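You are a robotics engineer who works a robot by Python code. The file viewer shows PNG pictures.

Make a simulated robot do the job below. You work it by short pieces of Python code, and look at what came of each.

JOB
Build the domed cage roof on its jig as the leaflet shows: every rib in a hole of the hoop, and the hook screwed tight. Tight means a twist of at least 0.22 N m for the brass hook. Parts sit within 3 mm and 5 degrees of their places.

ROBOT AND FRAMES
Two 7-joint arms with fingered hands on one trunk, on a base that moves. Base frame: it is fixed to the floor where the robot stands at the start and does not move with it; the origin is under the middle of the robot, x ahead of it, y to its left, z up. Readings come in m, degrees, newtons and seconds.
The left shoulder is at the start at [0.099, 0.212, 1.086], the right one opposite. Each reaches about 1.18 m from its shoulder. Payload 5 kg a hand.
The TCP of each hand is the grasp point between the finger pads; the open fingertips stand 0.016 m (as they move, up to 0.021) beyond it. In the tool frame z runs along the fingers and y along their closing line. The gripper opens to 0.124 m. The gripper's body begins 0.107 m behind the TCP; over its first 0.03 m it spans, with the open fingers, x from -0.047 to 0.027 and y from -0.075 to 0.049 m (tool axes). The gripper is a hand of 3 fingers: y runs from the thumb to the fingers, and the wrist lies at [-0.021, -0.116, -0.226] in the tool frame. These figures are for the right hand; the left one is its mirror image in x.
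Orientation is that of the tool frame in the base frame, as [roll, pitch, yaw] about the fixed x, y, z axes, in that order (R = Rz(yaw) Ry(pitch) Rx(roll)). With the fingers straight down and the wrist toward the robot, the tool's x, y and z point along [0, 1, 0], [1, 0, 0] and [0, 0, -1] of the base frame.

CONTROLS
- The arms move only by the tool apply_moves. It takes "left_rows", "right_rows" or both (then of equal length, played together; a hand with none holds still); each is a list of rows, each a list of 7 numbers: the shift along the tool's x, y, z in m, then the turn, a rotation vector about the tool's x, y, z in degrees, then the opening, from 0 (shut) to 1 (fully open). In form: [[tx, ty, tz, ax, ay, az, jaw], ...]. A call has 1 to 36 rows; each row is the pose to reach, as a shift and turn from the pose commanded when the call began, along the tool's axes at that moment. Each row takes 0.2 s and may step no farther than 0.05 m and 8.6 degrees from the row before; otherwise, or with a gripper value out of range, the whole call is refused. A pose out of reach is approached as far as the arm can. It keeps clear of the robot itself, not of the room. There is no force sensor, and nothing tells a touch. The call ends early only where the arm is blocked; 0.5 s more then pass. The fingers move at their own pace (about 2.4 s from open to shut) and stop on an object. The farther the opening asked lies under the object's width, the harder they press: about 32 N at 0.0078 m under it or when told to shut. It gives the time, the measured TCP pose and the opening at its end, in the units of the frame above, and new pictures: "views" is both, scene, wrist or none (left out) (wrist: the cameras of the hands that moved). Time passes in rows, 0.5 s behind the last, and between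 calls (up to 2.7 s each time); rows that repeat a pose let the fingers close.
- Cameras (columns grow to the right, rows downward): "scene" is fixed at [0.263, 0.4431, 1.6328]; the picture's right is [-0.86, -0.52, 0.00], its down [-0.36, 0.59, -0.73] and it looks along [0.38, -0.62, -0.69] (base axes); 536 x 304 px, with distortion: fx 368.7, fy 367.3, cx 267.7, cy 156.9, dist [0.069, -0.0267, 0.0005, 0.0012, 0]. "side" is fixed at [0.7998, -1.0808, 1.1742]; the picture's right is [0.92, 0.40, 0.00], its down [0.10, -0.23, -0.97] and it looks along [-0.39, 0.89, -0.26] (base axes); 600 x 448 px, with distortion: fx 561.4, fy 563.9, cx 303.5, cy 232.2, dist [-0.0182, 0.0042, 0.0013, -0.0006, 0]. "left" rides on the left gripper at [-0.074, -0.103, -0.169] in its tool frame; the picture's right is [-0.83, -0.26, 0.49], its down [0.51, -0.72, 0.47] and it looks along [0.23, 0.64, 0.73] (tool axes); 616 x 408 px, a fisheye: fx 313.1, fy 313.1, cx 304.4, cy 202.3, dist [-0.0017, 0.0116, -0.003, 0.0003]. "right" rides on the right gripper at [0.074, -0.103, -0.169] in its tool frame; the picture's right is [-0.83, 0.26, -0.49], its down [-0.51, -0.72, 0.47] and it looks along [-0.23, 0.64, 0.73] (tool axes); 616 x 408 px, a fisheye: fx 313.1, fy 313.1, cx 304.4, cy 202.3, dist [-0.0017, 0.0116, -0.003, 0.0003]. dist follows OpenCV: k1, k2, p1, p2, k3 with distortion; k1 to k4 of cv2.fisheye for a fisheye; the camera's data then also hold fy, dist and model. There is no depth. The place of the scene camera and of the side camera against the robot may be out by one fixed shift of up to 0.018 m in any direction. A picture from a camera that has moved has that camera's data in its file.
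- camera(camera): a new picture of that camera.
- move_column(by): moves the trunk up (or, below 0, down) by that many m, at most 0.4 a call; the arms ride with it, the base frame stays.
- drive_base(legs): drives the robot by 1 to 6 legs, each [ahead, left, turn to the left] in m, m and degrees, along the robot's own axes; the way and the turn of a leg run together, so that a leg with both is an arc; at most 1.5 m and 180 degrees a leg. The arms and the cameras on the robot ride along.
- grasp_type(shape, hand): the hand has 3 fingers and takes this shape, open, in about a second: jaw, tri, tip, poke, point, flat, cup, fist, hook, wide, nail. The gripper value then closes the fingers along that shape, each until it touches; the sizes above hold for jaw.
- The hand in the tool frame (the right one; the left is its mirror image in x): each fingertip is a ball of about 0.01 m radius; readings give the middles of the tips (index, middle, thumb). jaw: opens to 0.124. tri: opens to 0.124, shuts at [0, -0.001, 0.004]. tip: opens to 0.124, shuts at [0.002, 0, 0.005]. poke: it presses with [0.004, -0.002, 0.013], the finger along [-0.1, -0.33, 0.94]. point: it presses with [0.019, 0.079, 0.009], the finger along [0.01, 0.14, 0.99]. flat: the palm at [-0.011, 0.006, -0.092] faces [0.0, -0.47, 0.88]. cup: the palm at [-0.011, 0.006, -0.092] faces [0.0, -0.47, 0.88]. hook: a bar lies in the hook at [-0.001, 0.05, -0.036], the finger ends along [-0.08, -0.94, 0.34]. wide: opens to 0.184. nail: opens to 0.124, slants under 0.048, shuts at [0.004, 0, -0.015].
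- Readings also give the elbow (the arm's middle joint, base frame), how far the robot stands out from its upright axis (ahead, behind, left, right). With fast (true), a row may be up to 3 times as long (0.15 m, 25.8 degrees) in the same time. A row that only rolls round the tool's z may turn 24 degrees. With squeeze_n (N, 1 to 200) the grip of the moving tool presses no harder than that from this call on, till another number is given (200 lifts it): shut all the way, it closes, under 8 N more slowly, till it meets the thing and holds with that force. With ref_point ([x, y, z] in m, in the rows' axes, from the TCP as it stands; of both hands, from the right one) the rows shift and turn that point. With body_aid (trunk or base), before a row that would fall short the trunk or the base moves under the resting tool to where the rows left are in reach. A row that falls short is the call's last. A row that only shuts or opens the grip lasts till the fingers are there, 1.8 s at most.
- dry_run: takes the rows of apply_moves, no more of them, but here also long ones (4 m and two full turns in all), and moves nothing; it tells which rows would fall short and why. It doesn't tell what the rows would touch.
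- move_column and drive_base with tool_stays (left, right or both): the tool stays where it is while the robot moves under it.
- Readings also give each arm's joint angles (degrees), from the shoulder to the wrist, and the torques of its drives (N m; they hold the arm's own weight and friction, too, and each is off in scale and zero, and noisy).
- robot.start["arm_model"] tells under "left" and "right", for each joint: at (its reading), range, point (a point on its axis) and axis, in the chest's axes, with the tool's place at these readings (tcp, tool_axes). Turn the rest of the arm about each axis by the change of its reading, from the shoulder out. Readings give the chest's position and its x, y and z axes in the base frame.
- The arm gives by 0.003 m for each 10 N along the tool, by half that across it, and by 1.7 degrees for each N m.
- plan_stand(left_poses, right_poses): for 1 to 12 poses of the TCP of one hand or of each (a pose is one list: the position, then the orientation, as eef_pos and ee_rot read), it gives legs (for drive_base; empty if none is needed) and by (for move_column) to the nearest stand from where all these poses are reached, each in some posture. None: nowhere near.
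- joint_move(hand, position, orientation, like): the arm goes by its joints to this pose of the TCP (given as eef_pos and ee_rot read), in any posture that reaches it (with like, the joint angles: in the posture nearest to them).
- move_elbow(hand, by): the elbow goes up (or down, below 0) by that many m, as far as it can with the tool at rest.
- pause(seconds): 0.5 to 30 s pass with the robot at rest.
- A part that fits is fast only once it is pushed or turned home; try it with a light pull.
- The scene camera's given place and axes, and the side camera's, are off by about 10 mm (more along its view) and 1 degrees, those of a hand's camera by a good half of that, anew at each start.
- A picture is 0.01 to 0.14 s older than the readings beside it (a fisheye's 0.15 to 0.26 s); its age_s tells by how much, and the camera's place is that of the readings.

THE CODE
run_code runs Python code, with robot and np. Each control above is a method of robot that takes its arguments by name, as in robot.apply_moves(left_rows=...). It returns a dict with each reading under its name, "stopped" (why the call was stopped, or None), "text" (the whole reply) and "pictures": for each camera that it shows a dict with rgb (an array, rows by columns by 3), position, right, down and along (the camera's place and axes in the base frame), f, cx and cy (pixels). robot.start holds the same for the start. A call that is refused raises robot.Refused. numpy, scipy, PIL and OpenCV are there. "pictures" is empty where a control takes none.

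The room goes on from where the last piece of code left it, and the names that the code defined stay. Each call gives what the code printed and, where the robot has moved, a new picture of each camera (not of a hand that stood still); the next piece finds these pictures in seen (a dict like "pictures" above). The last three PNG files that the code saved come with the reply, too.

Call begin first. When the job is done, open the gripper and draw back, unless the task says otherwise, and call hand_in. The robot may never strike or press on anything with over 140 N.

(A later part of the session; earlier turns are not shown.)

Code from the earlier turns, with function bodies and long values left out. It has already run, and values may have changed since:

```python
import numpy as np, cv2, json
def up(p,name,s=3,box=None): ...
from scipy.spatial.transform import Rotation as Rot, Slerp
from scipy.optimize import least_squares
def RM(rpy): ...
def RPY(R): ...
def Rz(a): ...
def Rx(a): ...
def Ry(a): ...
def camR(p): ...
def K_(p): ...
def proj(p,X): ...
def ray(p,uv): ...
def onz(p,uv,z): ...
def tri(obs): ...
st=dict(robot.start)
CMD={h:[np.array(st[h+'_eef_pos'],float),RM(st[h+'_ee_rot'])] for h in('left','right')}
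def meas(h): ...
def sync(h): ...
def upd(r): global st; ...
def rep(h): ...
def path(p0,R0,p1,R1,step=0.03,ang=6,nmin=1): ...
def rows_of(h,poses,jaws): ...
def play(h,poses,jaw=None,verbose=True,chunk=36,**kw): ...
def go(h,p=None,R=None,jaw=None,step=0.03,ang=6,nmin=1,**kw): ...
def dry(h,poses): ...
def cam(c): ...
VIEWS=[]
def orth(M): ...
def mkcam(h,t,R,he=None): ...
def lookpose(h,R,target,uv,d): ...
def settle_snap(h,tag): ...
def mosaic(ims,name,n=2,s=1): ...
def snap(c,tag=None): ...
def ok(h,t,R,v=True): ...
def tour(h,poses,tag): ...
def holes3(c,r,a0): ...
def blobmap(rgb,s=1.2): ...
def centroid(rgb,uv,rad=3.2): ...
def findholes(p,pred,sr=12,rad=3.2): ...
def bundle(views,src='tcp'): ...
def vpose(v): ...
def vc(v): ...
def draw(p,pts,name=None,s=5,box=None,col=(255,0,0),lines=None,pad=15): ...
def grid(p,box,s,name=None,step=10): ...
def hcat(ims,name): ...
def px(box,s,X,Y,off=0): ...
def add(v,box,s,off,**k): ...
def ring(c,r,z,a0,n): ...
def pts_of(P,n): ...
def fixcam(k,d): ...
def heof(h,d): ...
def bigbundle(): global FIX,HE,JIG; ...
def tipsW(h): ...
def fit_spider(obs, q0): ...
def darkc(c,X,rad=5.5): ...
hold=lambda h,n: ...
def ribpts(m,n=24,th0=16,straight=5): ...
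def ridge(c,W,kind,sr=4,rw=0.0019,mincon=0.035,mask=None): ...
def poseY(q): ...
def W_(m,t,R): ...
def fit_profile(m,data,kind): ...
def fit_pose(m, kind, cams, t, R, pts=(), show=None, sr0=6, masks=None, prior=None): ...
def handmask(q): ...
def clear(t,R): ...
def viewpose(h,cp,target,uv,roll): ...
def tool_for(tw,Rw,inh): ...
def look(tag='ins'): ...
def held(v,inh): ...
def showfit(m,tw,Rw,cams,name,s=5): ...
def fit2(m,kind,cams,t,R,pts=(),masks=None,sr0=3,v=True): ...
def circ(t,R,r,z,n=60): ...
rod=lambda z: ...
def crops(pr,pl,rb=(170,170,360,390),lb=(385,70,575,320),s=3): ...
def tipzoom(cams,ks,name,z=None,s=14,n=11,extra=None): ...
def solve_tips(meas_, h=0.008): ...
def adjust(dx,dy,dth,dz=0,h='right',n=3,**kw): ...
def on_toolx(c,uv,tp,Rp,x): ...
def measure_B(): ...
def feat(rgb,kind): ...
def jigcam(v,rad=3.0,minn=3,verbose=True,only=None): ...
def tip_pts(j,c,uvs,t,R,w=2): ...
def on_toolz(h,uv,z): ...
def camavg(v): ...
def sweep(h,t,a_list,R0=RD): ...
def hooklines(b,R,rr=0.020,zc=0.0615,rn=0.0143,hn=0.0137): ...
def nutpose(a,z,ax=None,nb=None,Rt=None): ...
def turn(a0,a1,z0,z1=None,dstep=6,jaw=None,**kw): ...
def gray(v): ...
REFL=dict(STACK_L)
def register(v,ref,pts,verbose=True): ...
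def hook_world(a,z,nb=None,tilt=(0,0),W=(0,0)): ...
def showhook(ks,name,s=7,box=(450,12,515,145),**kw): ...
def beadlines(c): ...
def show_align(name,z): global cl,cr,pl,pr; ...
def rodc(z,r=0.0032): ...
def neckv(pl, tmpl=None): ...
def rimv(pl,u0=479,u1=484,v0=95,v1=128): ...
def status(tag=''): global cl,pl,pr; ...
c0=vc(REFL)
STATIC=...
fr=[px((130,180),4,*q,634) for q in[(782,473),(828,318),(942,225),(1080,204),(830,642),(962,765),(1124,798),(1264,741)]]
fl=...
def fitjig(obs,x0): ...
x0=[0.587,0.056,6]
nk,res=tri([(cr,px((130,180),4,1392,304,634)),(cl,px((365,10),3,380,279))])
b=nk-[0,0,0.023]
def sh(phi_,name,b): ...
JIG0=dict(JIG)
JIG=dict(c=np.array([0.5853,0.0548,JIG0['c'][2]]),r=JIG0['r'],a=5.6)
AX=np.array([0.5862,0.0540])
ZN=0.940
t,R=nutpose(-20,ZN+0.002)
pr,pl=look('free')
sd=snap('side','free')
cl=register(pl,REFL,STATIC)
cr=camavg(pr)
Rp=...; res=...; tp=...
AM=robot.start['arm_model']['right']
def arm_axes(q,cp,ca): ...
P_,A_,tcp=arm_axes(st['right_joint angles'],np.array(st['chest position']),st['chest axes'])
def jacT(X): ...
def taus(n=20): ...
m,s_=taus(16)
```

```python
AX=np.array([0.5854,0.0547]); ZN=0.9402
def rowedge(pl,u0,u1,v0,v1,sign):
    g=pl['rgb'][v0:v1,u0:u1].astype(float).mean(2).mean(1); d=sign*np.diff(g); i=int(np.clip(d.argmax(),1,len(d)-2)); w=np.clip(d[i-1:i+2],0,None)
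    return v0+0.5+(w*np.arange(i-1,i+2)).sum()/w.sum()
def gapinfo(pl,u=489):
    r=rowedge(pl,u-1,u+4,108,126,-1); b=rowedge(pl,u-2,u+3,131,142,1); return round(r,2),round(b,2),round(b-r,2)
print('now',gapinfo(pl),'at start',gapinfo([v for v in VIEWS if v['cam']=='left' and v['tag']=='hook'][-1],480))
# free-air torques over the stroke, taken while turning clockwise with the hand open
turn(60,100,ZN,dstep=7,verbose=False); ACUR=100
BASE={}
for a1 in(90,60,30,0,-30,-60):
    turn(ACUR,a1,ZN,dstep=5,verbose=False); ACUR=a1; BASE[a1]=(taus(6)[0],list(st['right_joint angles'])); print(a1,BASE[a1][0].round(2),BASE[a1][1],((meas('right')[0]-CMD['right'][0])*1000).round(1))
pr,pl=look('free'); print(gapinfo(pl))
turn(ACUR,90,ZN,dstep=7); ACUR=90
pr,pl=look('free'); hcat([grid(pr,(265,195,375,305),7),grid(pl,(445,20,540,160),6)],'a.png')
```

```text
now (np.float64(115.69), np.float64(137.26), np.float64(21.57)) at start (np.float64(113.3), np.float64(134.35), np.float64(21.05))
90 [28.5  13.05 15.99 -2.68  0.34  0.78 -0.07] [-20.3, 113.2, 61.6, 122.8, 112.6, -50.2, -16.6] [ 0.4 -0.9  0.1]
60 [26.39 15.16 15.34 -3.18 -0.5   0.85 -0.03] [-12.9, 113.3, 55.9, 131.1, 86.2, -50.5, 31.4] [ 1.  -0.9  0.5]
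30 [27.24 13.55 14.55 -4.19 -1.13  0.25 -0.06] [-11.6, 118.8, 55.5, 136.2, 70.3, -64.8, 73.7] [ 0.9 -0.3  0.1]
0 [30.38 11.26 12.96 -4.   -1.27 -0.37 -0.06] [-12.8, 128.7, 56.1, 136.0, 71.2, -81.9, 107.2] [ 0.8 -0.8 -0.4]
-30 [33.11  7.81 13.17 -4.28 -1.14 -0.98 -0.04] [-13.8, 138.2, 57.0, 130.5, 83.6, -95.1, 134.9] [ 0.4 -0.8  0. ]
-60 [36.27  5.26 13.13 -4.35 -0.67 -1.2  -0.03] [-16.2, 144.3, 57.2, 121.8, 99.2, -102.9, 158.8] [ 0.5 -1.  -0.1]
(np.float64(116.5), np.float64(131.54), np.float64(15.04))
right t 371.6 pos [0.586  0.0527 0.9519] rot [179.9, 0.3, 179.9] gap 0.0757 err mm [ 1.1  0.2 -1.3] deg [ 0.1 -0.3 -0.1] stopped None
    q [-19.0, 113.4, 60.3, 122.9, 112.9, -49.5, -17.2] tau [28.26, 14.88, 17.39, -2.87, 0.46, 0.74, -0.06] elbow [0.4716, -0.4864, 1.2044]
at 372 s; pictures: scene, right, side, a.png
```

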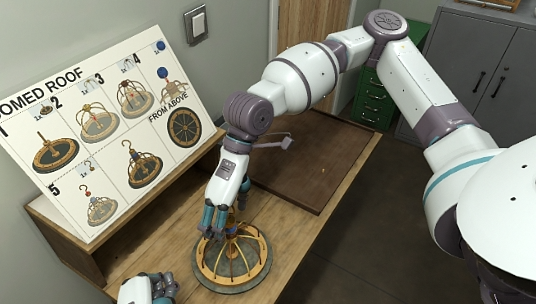

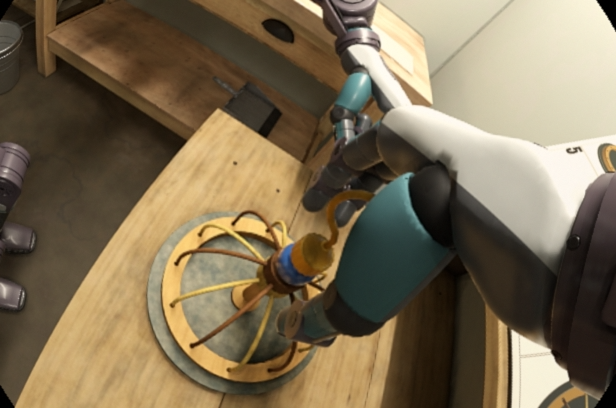

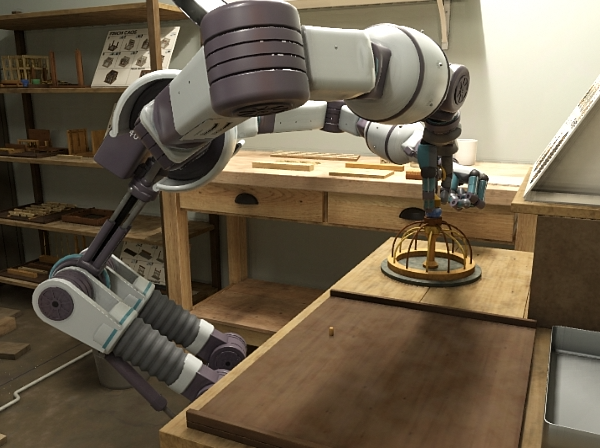

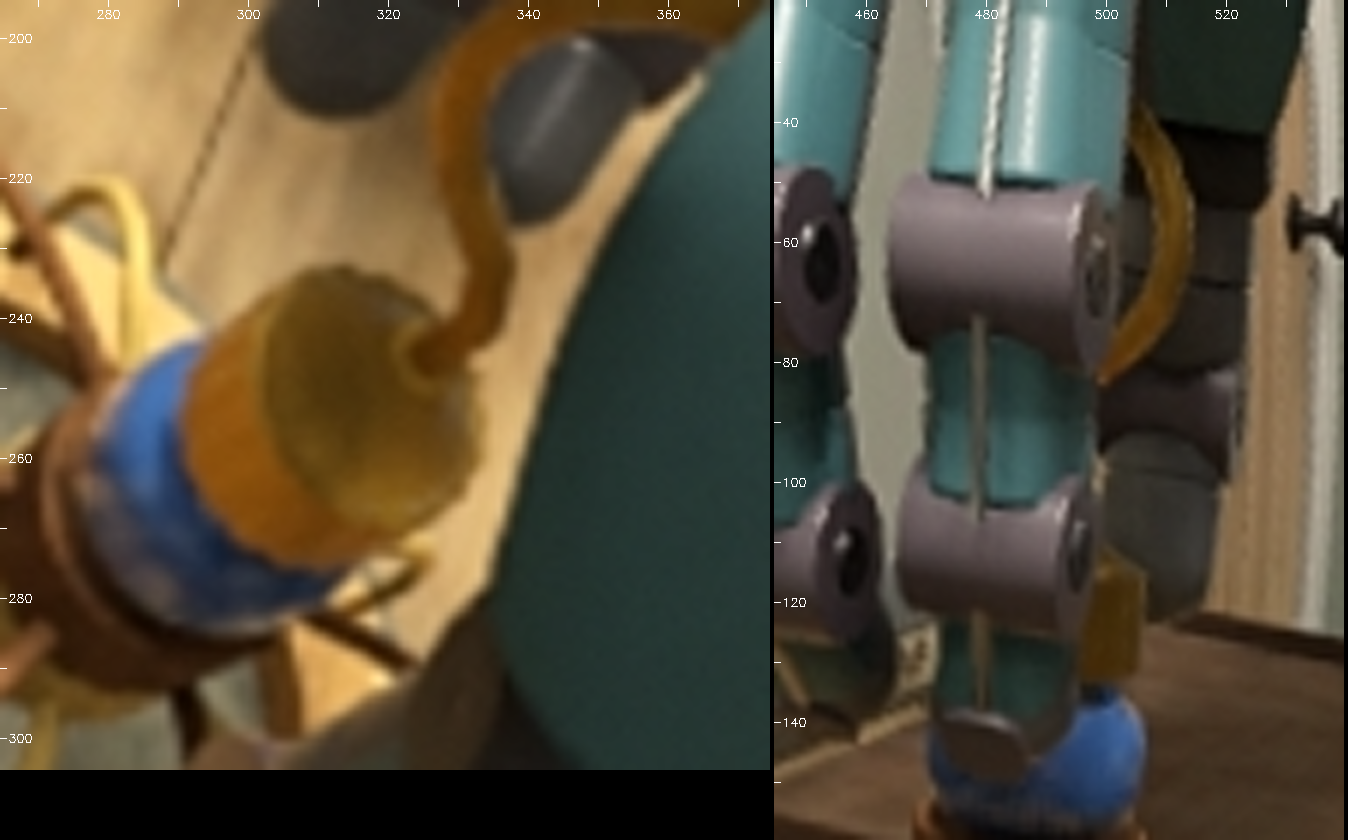

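```python
def wrench(tau,base):
    J=jacT(np.r_[AX,0.947]); sig=np.array([0.5,0.5,0.5,0.5,0.08,0.08,0.05]); pri=np.array([30,30,30,0.15,0.15,2.0])
    A=np.r_[J/sig[:,None],np.diag(1/pri)]; w=np.linalg.lstsq(A,np.r_[(tau-base)/sig,np.zeros(6)],rcond=None)[0]
    return w  # what the hand exerts: force N, moment N m (z up positive)
def base_at(a):
    ks=sorted(BASE); return np.array([np.interp(a,ks,[BASE[k][0][i] for k in ks]) for i in range(7)])
def grip(sq=12):
    play('right',hold('right',4),jaw=[0.4,0.3,0.25,0.22],squeeze_n=6,verbose=False)
    play('right',hold('right',2),jaw=0.0,squeeze_n=6,verbose=False)
    play('right',hold('right',2),jaw=0.0,squeeze_n=sq,verbose=False)
def release():
    play('right',hold('right',2),jaw=0.0,squeeze_n=4,verbose=False)
    play('right',hold('right',3),jaw=[0.25,0.4,0.62],verbose=False)
def probe(n=3):
    global pr,pl
    w=wrench(taus(n)[0],base_at(ACUR)); pr,pl=snap('right','screw'),snap('left','screw')
    print('a',ACUR,'F',w[:3].round(1),'M',w[3:].round(2),'gap',st['right_finger_gap'],'tips',st['right_fingertips'],'rows',gapinfo(pl))
    return w,np.vstack([grid(pl,(455,20,530,160),4),grid(pr,(280,190,355,285),4)])
grip(12); w,im=probe(); ims=[im]
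for a1 in(75,60,30,0,-30,-60):
    turn(ACUR,a1,ZN-0.0003,dstep=5,verbose=False); ACUR=a1; w,im=probe(); ims.append(im)
    if np.hypot(w[0],w[1])>11 or abs(w[5])>0.25: print('halt'); break
hcat(ims[:4],'a.png')
if len(ims)>4: hcat(ims[4:],'b.png')
```

```text
a 90 F [-0.6 -1.5 -0.2] M [-0.11  0.02 -0.03] gap 0.0202 tips [[0.0124, 0.0204, 0.0049], [-0.0133, 0.0181, 0.0045], [-0.0003, -0.0189, 0.0029]] rows (np.float64(122.62), np.float64(135.29), np.float64(12.67))
a 75 F [-2.7 -0.5 -0.8] M [-0.12  0.02 -0.05] gap 0.0193 tips [[0.0124, 0.0204, 0.0049], [-0.0133, 0.0181, 0.0045], [0.0004, -0.0185, 0.0028]] rows (np.float64(122.6), np.float64(131.5), np.float64(8.9))
a 60 F [-1.9 -2.6  1.4] M [-0.01  0.   -0.03] gap 0.0189 tips [[0.0126, 0.0206, 0.005], [-0.0124, 0.0181, 0.0045], [0.0004, -0.0185, 0.0028]] rows (np.float64(115.51), np.float64(136.48), np.float64(20.97))
a 30 F [-1.   0.6  0.1] M [-0.1  -0.09 -0.14] gap 0.0179 tips [[0.0119, 0.0196, 0.005], [-0.0127, 0.0182, 0.0051], [0.0015, -0.0205, 0.003]] rows (np.float64(115.71), np.float64(137.19), np.float64(21.48))
a 0 F [ 1.3  0.8 -0.8] M [-0.02  0.09 -0.07] gap 0.0185 tips [[0.0116, 0.0196, 0.005], [-0.0116, 0.0182, 0.0049], [0.0022, -0.0195, 0.0032]] rows (np.float64(115.73), np.float64(137.36), np.float64(21.62))
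a -30 F [ 2.3  1.8 -1.5] M [-0.05  0.02 -0.15] gap 0.0192 tips [[0.0118, 0.0188, 0.0052], [-0.0131, 0.0172, 0.0046], [0.0005, -0.0191, 0.003]] rows (np.float64(116.48), np.float64(137.56), np.float64(21.08))
a -60 F [3.8 1.  0.2] M [-0.04  0.08 -0.06] gap 0.0184 tips [[0.0118, 0.0188, 0.0052], [-0.0119, 0.0173, 0.005], [0.0011, -0.0197, 0.0032]] rows (np.float64(113.64), np.float64(140.14), np.float64(26.5))
at 397 s; pictures: scene, right, side, a.png, b.png
```

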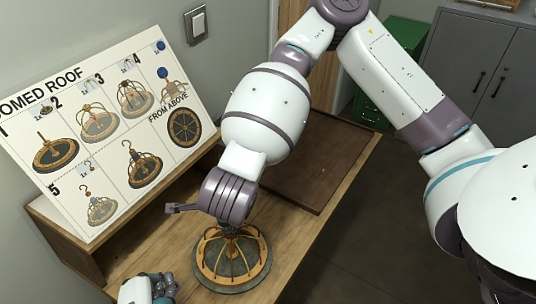

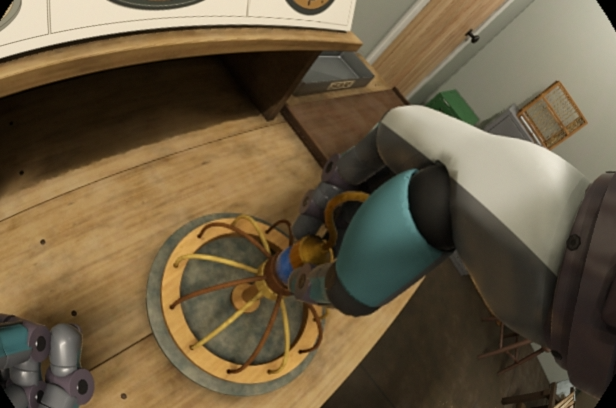

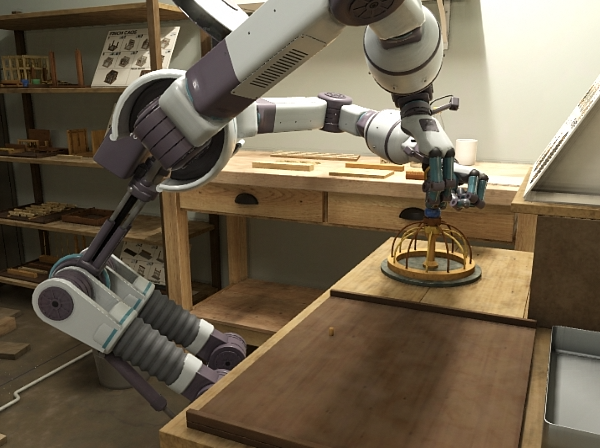

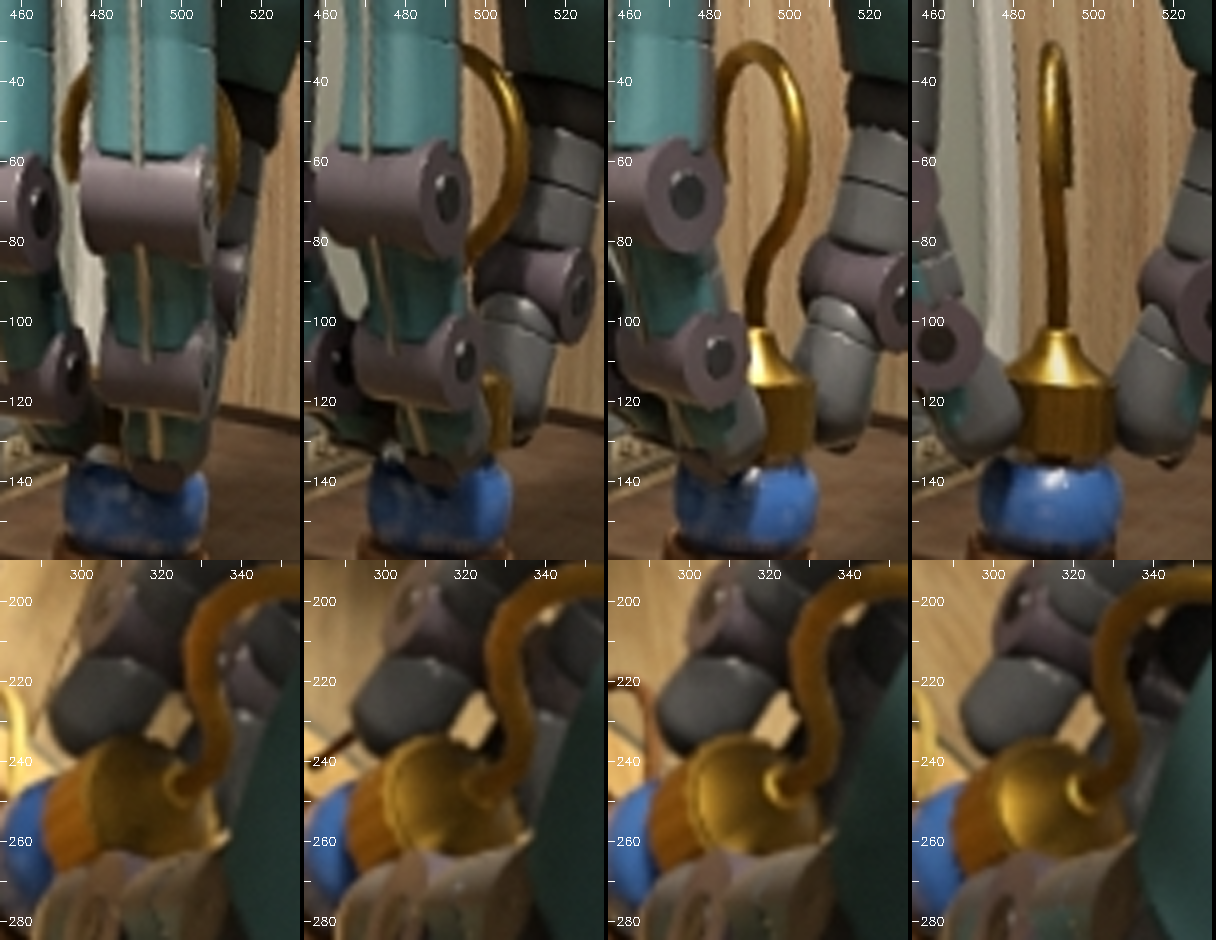

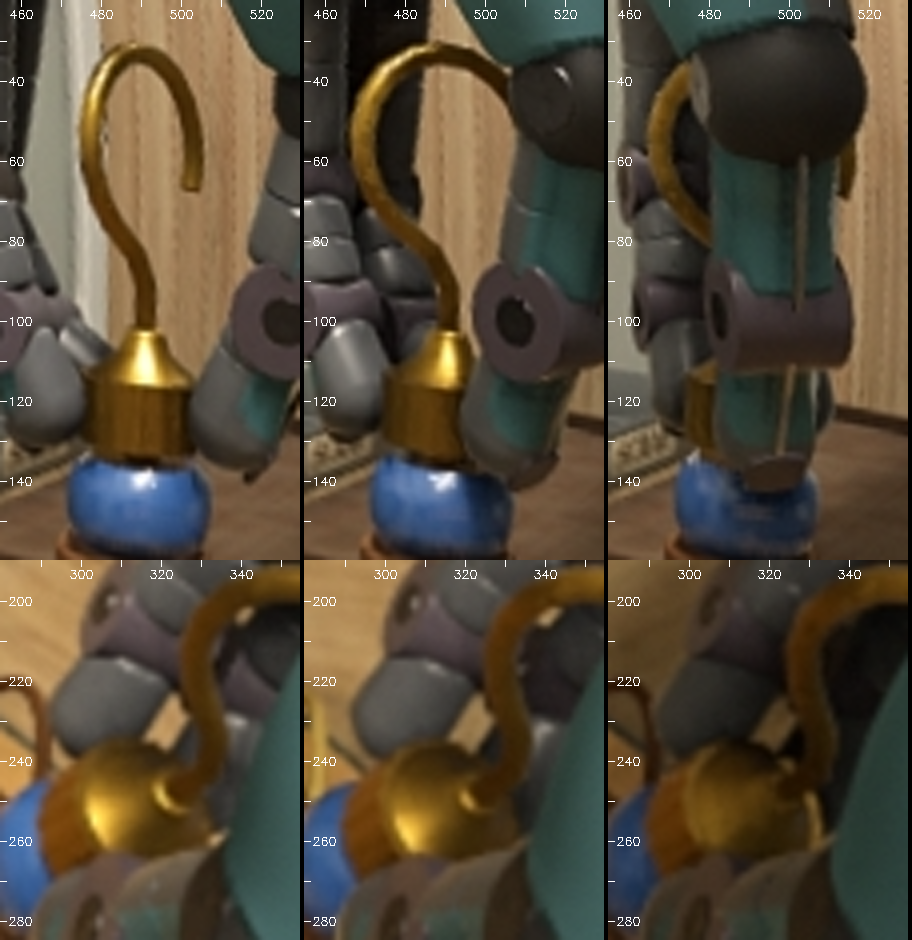

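```python
TOT=132+150; GAPS=[]
def back_and_measure(a_to=120):
    global ACUR,pl,pr
    release(); turn(ACUR,25,ZN,dstep=8,verbose=False); ACUR=25
    pr,pl=look('free'); g=gapinfo(pl); GAPS.append((TOT,g,pl,pr)); print('total turn',TOT,'rows',g)
    turn(25,a_to,ZN,dstep=8,verbose=False); ACUR=a_to
    return grid(pl,(455,20,530,170),5)
ims=[back_and_measure(128)]
turn(128,120,ZN,dstep=4,verbose=False); ACUR=120; BASE[120]=(taus(6)[0],list(st['right_joint angles']))
def stroke(steps=(90,60,30,0,-30,-60),sq=12,lim=0.24):
    global ACUR,TOT
    grip(sq); out=[]
    for a1 in steps:
        turn(ACUR,a1,ZN-0.0003,dstep=5,verbose=False); TOT+=ACUR-a1; ACUR=a1; w,im=probe(); out.append(im)
        if np.hypot(w[0],w[1])>11 or abs(w[5])>lim: print('halt'); return out,False
    return out,True
out,okk=stroke(); hcat(out,'b.png')
if okk: ims.append(back_and_measure())
hcat(ims,'a.png')
```

```text
total turn 282 rows (np.float64(116.52), np.float64(137.35), np.float64(20.83))
a 90 F [2.5 1.7 0.2] M [-0.11 -0.01 -0.12] gap 0.0196 tips [[0.0125, 0.0186, 0.0045], [-0.0131, 0.0186, 0.0037], [0.0003, -0.0184, 0.003]] rows (np.float64(122.61), np.float64(140.05), np.float64(17.44))
a 60 F [ 3.9 -1.  -1.1] M [0.08 0.06 0.09] gap 0.0178 tips [[0.0133, 0.0193, 0.0055], [-0.0119, 0.0193, 0.0052], [-0.0002, -0.0183, 0.0029]] rows (np.float64(114.86), np.float64(137.39), np.float64(22.53))
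a 30 F [ 2.7 -1.4 -0.8] M [-0.08 -0.05 -0.15] gap 0.0181 tips [[0.0118, 0.0188, 0.0048], [-0.0126, 0.0195, 0.006], [0.0003, -0.0192, 0.0045]] rows (np.float64(116.78), np.float64(137.47), np.float64(20.69))
a 0 F [ 2.4 -3.6 -0.4] M [-0.05  0.   -0.  ] gap 0.0176 tips [[0.0118, 0.0188, 0.0048], [-0.0126, 0.0195, 0.006], [-0.0009, -0.0191, 0.0046]] rows (np.float64(116.83), np.float64(137.3), np.float64(20.47))
a -30 F [ 3.2 -3.8  0.7] M [-0.05  0.05 -0.02] gap 0.0177 tips [[0.0125, 0.0178, 0.0049], [-0.0126, 0.0182, 0.0045], [-0.0009, -0.0191, 0.0046]] rows (np.float64(116.85), np.float64(137.34), np.float64(20.49))
a -60 F [ 1.5 -3.3 -0.1] M [-0.09  0.04 -0.02] gap 0.0182 tips [[0.0124, 0.0184, 0.0036], [-0.0126, 0.0183, 0.0055], [-0.0009, -0.0191, 0.0046]] rows (np.float64(113.34), np.float64(133.55), np.float64(20.21))
total turn 462 rows (np.float64(116.84), np.float64(137.47), np.float64(20.63))
at 445 s; pictures: scene, right, side, b.png, a.png
```

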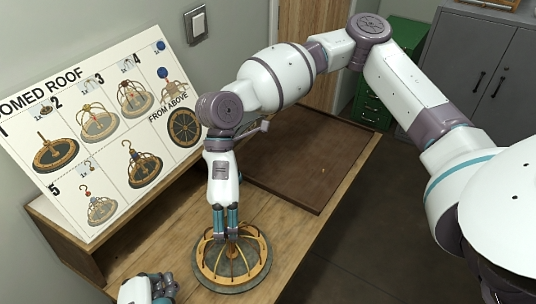

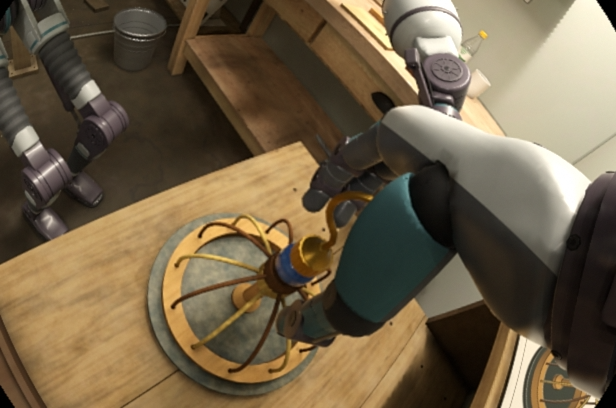

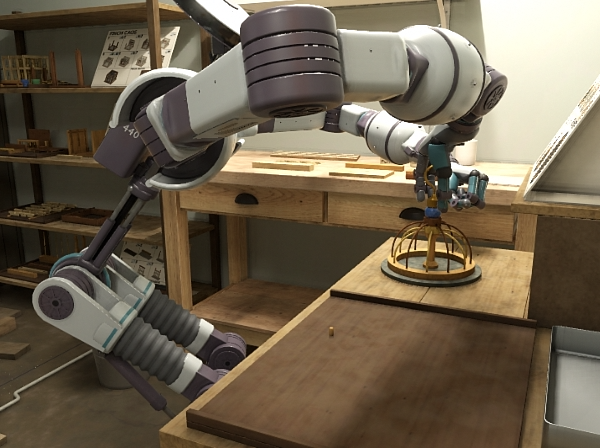

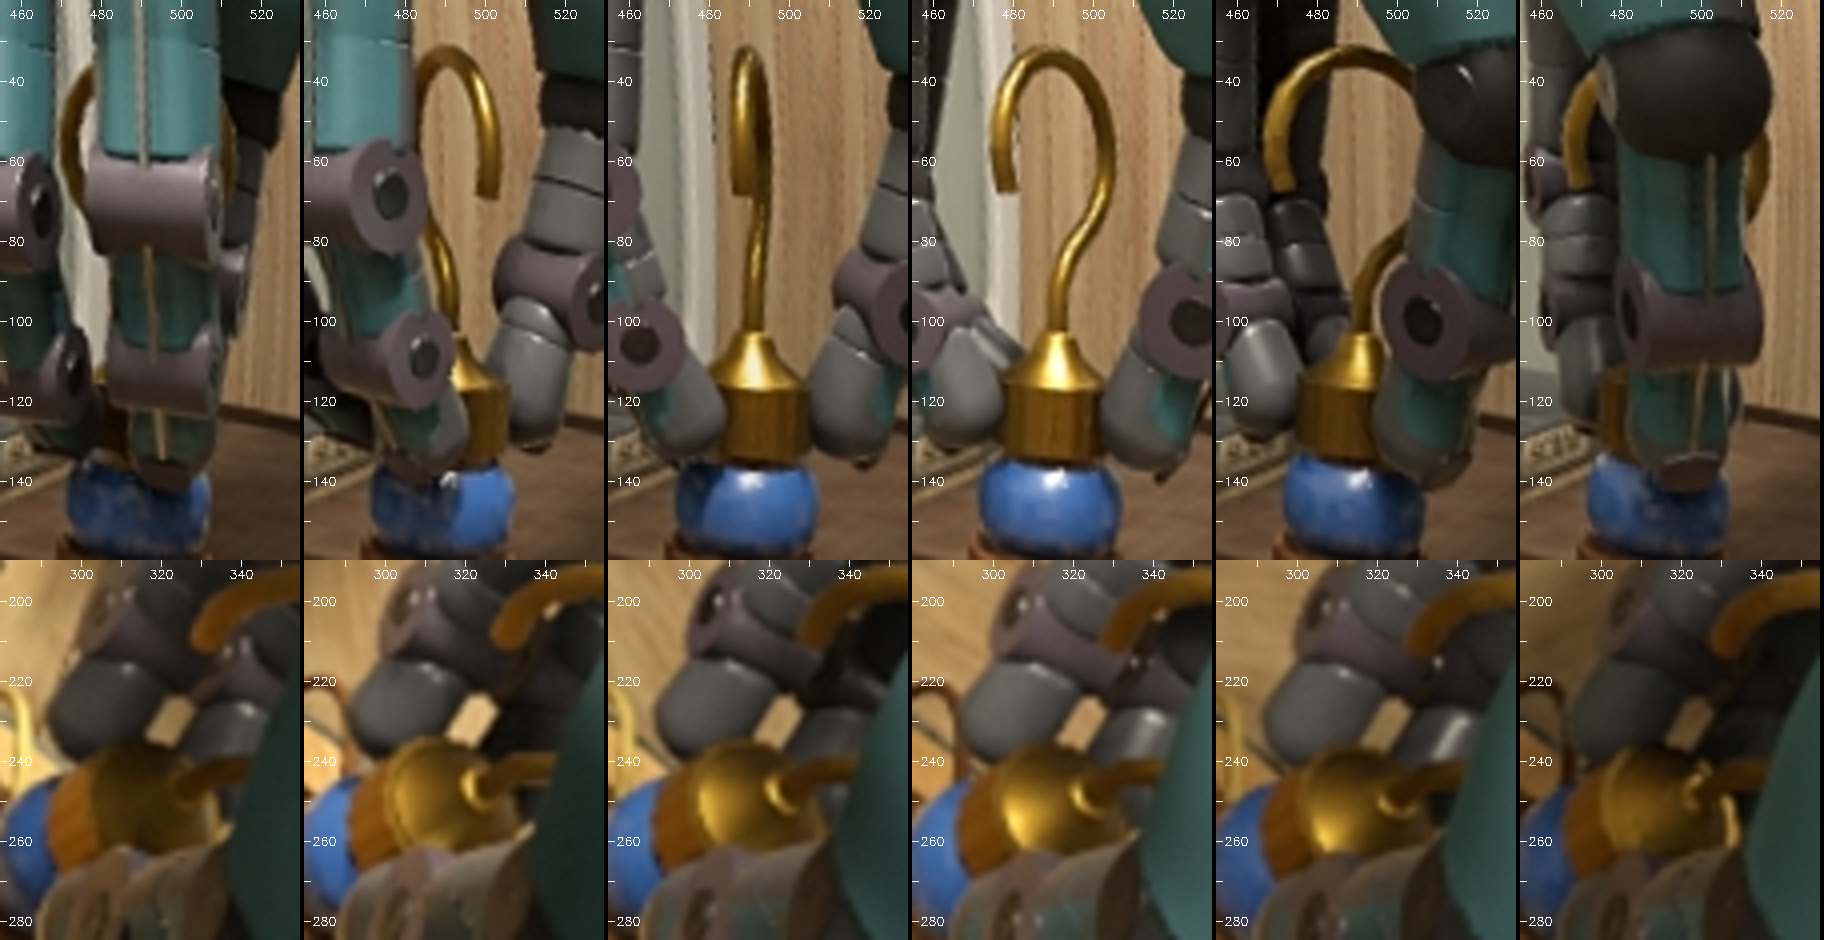

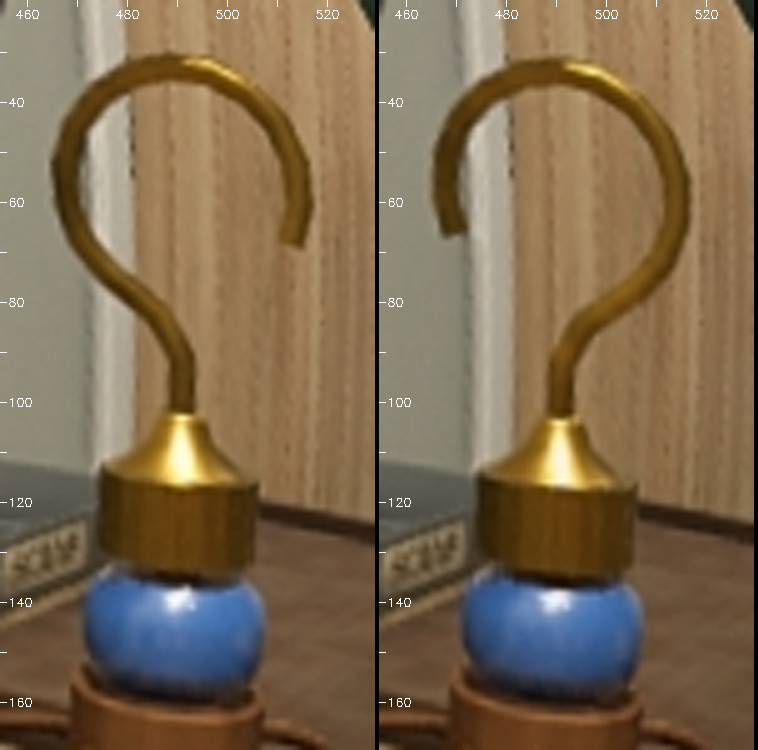

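```python
def stroke(steps=(95,70,45,20,-5,-30,-60),sq=12,lim=0.25):
    global ACUR,TOT
    grip(sq); out=[]
    for a1 in steps:
        turn(ACUR,a1,ZN-0.0003,dstep=5,verbose=False); TOT+=ACUR-a1; ACUR=a1; w,im=probe(4); out.append(im)
        f=np.array(st['right_fingertips'])
        if np.hypot(w[0],w[1])>10 or abs(w[5])>lim or abs(f[0,1]-f[1,1])>0.0045: print('halt'); return out,False
    return out,True
ZN=0.9395; ims=[]
for k in range(2):
    out,okk=stroke(); hcat([cv2.resize(o,None,fx=0.85,fy=0.85) for o in out],'bc'[k]+'.png')
    if not okk: break
    ZN-=0.0005; ims.append(back_and_measure())
if ims: hcat(ims,'a.png')
```

```text
a 95 F [ 1.5 -1.1 -2.8] M [-0.04  0.04  0.05] gap 0.019 tips [[0.0132, 0.0175, 0.0049], [-0.0129, 0.0193, 0.004], [0.0004, -0.0188, 0.0031]] rows (np.float64(121.98), np.float64(137.71), np.float64(15.73))
a 70 F [ 1.8 -1.  -3.2] M [-0.1   0.01 -0.02] gap 0.0201 tips [[0.0132, 0.0175, 0.0049], [-0.0124, 0.0184, 0.0035], [0.0, -0.0189, 0.0026]] rows (np.float64(108.77), np.float64(131.5), np.float64(22.73))
a 45 F [ 0.8 -1.1 -1.4] M [-0.1   0.01 -0.02] gap 0.0195 tips [[0.013, 0.0182, 0.0058], [-0.0119, 0.0188, 0.0039], [0.0015, -0.0183, 0.0034]] rows (np.float64(117.29), np.float64(137.5), np.float64(20.2))
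a 20 F [ 3.2 -3.3 -0.5] M [-0.08  0.02  0.04] gap 0.0201 tips [[0.0118, 0.0177, 0.0047], [-0.0119, 0.0188, 0.0039], [-0.0002, -0.0185, 0.0032]] rows (np.float64(117.63), np.float64(137.35), np.float64(19.72))
a -5 F [ 2.2 -3.7 -0.4] M [-0.02 -0.   -0.11] gap 0.0208 tips [[0.0125, 0.018, 0.005], [-0.0119, 0.0188, 0.0039], [-0.0002, -0.0185, 0.0032]] rows (np.float64(117.63), np.float64(137.34), np.float64(19.7))
a -30 F [ 1.6 -3.  -1.5] M [-0.01  0.07 -0.05] gap 0.0192 tips [[0.0117, 0.0185, 0.0048], [-0.0127, 0.0176, 0.0039], [0.0015, -0.0193, 0.0025]] rows (np.float64(117.62), np.float64(137.4), np.float64(19.78))
a -60 F [-1.9 -2.8 -0.7] M [-0.13  0.07 -0.13] gap 0.0215 tips [[0.0125, 0.0179, 0.0033], [-0.0138, 0.0186, 0.0026], [0.0001, -0.0187, 0.0036]] rows (np.float64(113.79), np.float64(136.5), np.float64(22.71))
total turn 642 rows (np.float64(117.84), np.float64(137.37), np.float64(19.53))
a 95 F [1.8 1.3 0.9] M [-0.08 -0.06 -0.02] gap 0.0197 tips [[0.0126, 0.0181, 0.0047], [-0.0135, 0.0205, 0.0058], [-0.0005, -0.0182, 0.0027]] rows (np.float64(123.57), np.float64(137.78), np.float64(14.21))
a 70 F [ 2.3  0.3 -0.7] M [-0.1   0.06  0.1 ] gap 0.0191 tips [[0.0118, 0.0195, 0.0052], [-0.0115, 0.0212, 0.0049], [0.0011, -0.0181, 0.0036]] rows (np.float64(109.05), np.float64(140.5), np.float64(31.45))
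a 45 F [ 3.  -2.6 -1.1] M [-0.09 -0.   -0.06] gap 0.0184 tips [[0.0118, 0.0195, 0.0052], [-0.0124, 0.0197, 0.005], [-0.0001, -0.018, 0.0033]] rows (np.float64(117.86), np.float64(137.68), np.float64(19.81))
a 20 F [ 3.3 -2.9 -0.7] M [-0.1  -0.13 -0.13] gap 0.0177 tips [[0.0117, 0.0181, 0.0049], [-0.0124, 0.0197, 0.005], [0.0001, -0.0188, 0.0042]] rows (np.float64(117.9), np.float64(137.49), np.float64(19.59))
a -5 F [ 2.  -4.5  1.9] M [-0.05  0.06 -0.03] gap 0.0185 tips [[0.0117, 0.0181, 0.0049], [-0.0117, 0.0198, 0.0033], [0.0005, -0.0194, 0.0027]] rows (np.float64(117.91), np.float64(137.45), np.float64(19.54))
a -30 F [ 0.6 -2.9  1.3] M [-0.05 -0.02 -0.1 ] gap 0.0198 tips [[0.0107, 0.0181, 0.004], [-0.0131, 0.0188, 0.0036], [-0.0002, -0.0199, 0.0034]] rows (np.float64(117.88), np.float64(137.4), np.float64(19.51))
a -60 F [-0.2 -4.4 -0.3] M [ 0.01  0.08 -0.1 ] gap 0.0183 tips [[0.0116, 0.0183, 0.0039], [-0.0125, 0.019, 0.0045], [-0.0001, -0.0185, 0.0044]] rows (np.float64(114.46), np.float64(134.67), np.float64(20.21))
total turn 822 rows (np.float64(118.7), np.float64(137.47), np.float64(18.78))
at 526 s; pictures: scene, side, b.png, c.png, a.png
```

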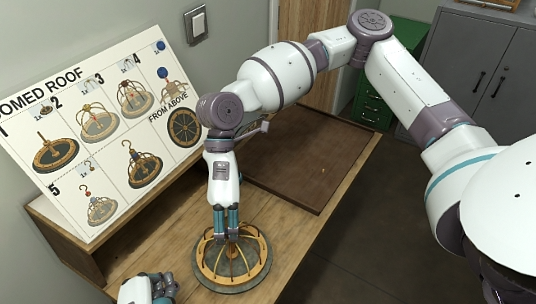

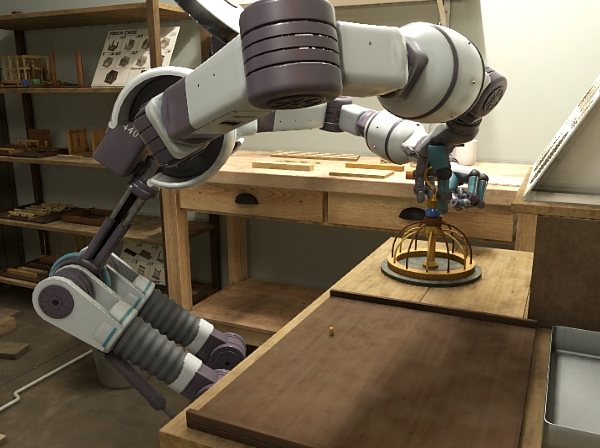

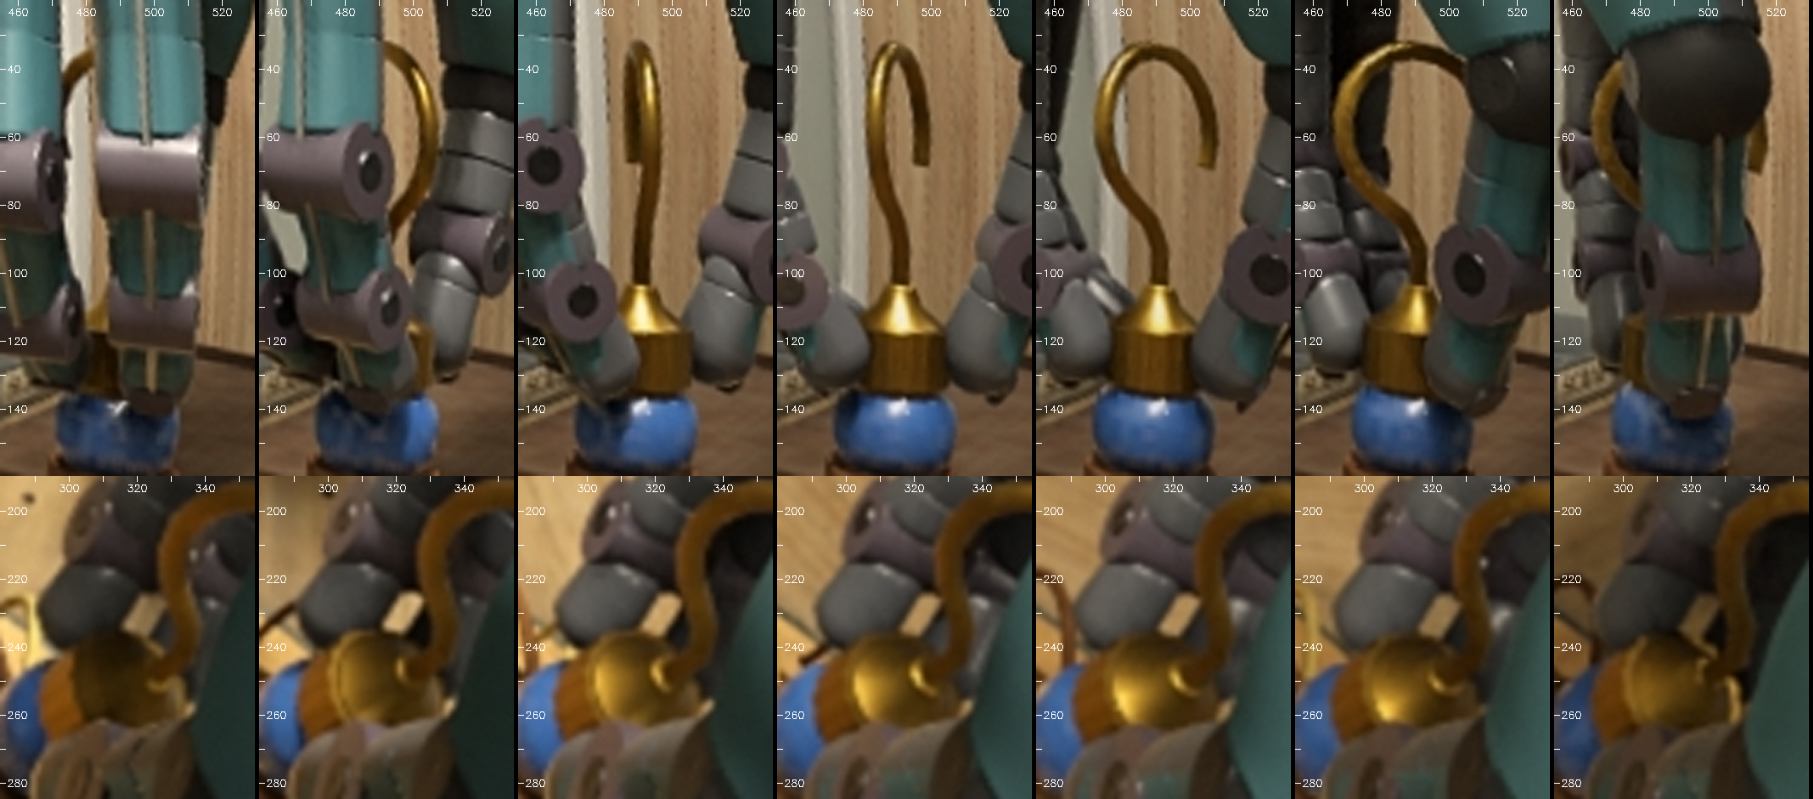

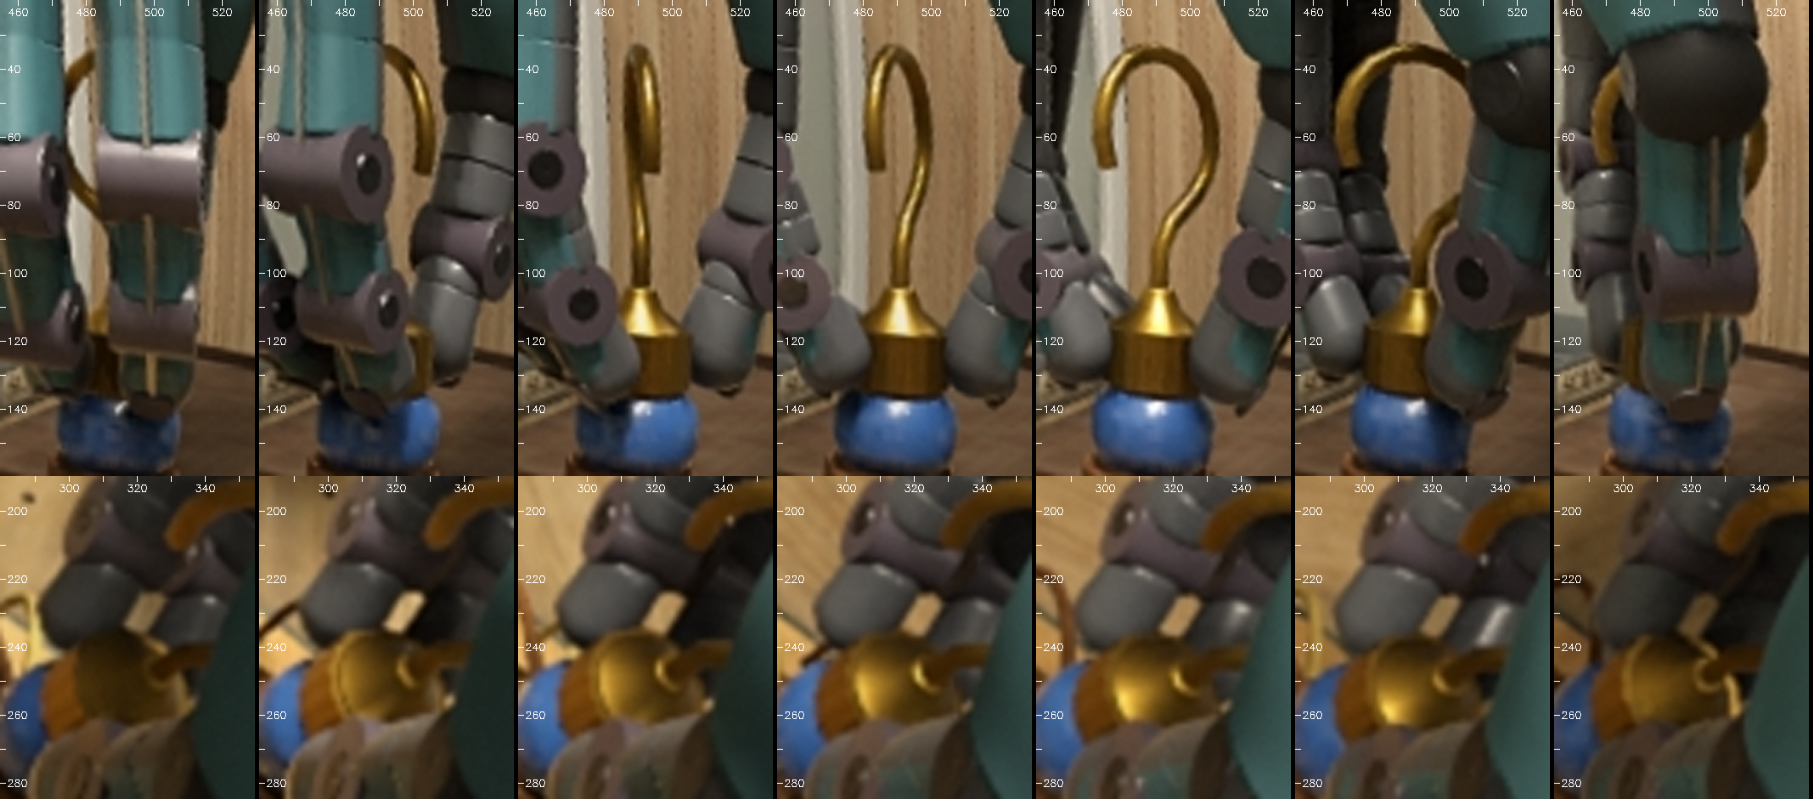

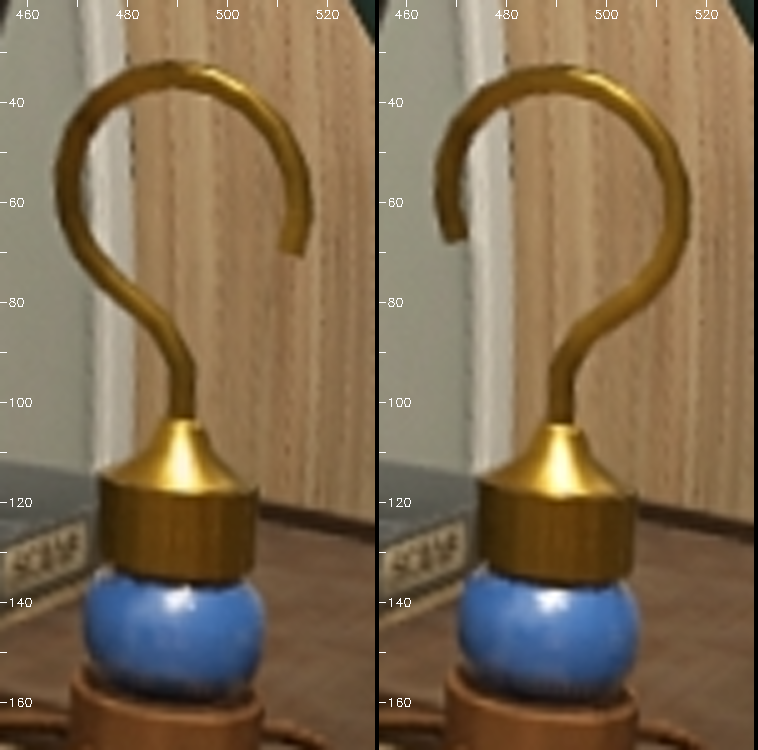

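```python
AX=AX+[-0.0003,0.0005]; ims=[]
for k in range(2):
    out,okk=stroke(); hcat([cv2.resize(o,None,fx=0.85,fy=0.85) for o in out],'bc'[k]+'.png')
    if not okk: break
    ZN=max(ZN-0.0005,0.9375); ims.append(back_and_measure())
if ims: hcat(ims,'a.png')
print(ACUR,TOT,ZN)
```

```text
a 95 F [-0.4  0.5  0.5] M [-0.08  0.02 -0.08] gap 0.0236 tips [[0.0124, 0.0182, 0.0039], [-0.0127, 0.0206, 0.0042], [0.0003, -0.0205, 0.0035]] rows (np.float64(123.94), np.float64(138.72), np.float64(14.79))
a 70 F [-0.8  1.4 -1.4] M [-0.21  0.    0.07] gap 0.022 tips [[0.0124, 0.0182, 0.0039], [-0.0132, 0.0189, 0.0037], [-0.0003, -0.0201, 0.0026]] rows (np.float64(109.99), np.float64(138.5), np.float64(28.51))
a 45 F [-0.2 -1.  -1.6] M [-0.06  0.   -0.08] gap 0.0194 tips [[0.0129, 0.0184, 0.0047], [-0.013, 0.0186, 0.0041], [-0.0003, -0.0201, 0.0026]] rows (np.float64(118.88), np.float64(137.58), np.float64(18.7))
a 20 F [-1.8 -0.1 -1.5] M [-0.08 -0.04 -0.14] gap 0.0181 tips [[0.0121, 0.0183, 0.0036], [-0.0123, 0.0186, 0.0045], [0.0001, -0.0187, 0.0034]] rows (np.float64(118.85), np.float64(137.39), np.float64(18.54))
a -5 F [-1.1 -0.5 -1.3] M [-0.05  0.07 -0.13] gap 0.0182 tips [[0.0136, 0.0178, 0.0051], [-0.0118, 0.0196, 0.0046], [0.0001, -0.0193, 0.0033]] rows (np.float64(119.01), np.float64(137.42), np.float64(18.41))
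a -30 F [-1.6 -0.2 -1.5] M [ 0.02 -0.02 -0.  ] gap 0.0192 tips [[0.0119, 0.018, 0.0042], [-0.0118, 0.0196, 0.0046], [-0.0003, -0.0205, 0.0036]] rows (np.float64(119.12), np.float64(137.51), np.float64(18.39))
a -60 F [-1.1  0.9 -2. ] M [-0.01  0.02 -0.09] gap 0.0191 tips [[0.0129, 0.0183, 0.0044], [-0.0126, 0.0197, 0.0049], [-0.0002, -0.0192, 0.0029]] rows (np.float64(115.66), np.float64(136.27), np.float64(20.61))
total turn 1002 rows (np.float64(119.09), np.float64(137.54), np.float64(18.46))
a 95 F [-1.   1.6 -2.7] M [-0.11 -0.04  0.01] gap 0.0179 tips [[0.0115, 0.019, 0.0048], [-0.0132, 0.0195, 0.0057], [0.0005, -0.0193, 0.0044]] rows (np.float64(123.97), np.float64(138.27), np.float64(14.3))
a 70 F [ 0.3  1.7 -1.3] M [-0.14  0.04  0.  ] gap 0.0169 tips [[0.0132, 0.0178, 0.0051], [-0.0132, 0.0192, 0.0051], [0.0005, -0.0193, 0.0044]] rows (np.float64(110.22), np.float64(137.86), np.float64(27.64))
a 45 F [ 1.  -0.2 -1. ] M [-0.12  0.05  0.03] gap 0.0168 tips [[0.0127, 0.0173, 0.0053], [-0.012, 0.0189, 0.0055], [0.0005, -0.0193, 0.0044]] rows (np.float64(119.41), np.float64(137.62), np.float64(18.2))
a 20 F [-0.5  0.6 -2.9] M [-0.04 -0.03 -0.24] gap 0.0182 tips [[0.0127, 0.0183, 0.0049], [-0.0116, 0.0192, 0.0054], [0.0002, -0.0186, 0.0031]] rows (np.float64(119.37), np.float64(137.51), np.float64(18.15))
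a -5 F [-1.6 -0.5 -1. ] M [-0.02  0.02 -0.14] gap 0.0192 tips [[0.0134, 0.0191, 0.0043], [-0.0123, 0.0193, 0.0054], [-0.0002, -0.0188, 0.0024]] rows (np.float64(119.32), np.float64(137.44), np.float64(18.12))
a -30 F [-3.8 -0.4 -0.2] M [ 0.04  0.01 -0.12] gap 0.0173 tips [[0.0121, 0.0195, 0.0044], [-0.0123, 0.0193, 0.0054], [0.0007, -0.0192, 0.0042]] rows (np.float64(119.58), np.float64(137.42), np.float64(17.85))
code81:5: RuntimeWarning: invalid value encountered in scalar divide
  return v0+0.5+(w*np.arange(i-1,i+2)).sum()/w.sum()
a -60 F [-1.  -0.4 -0.7] M [0.01 0.02 0.01] gap 0.0169 tips [[0.0124, 0.018, 0.0058], [-0.0116, 0.0185, 0.0057], [-0.0003, -0.0202, 0.004]] rows (np.float64(115.84), np.float64(nan), np.float64(nan))
total turn 1182 rows (np.float64(120.15), np.float64(137.48), np.float64(17.32))
120 1182 0.9375000000000002
at 607 s; pictures: scene, right, side, b.png, c.png, a.png
```

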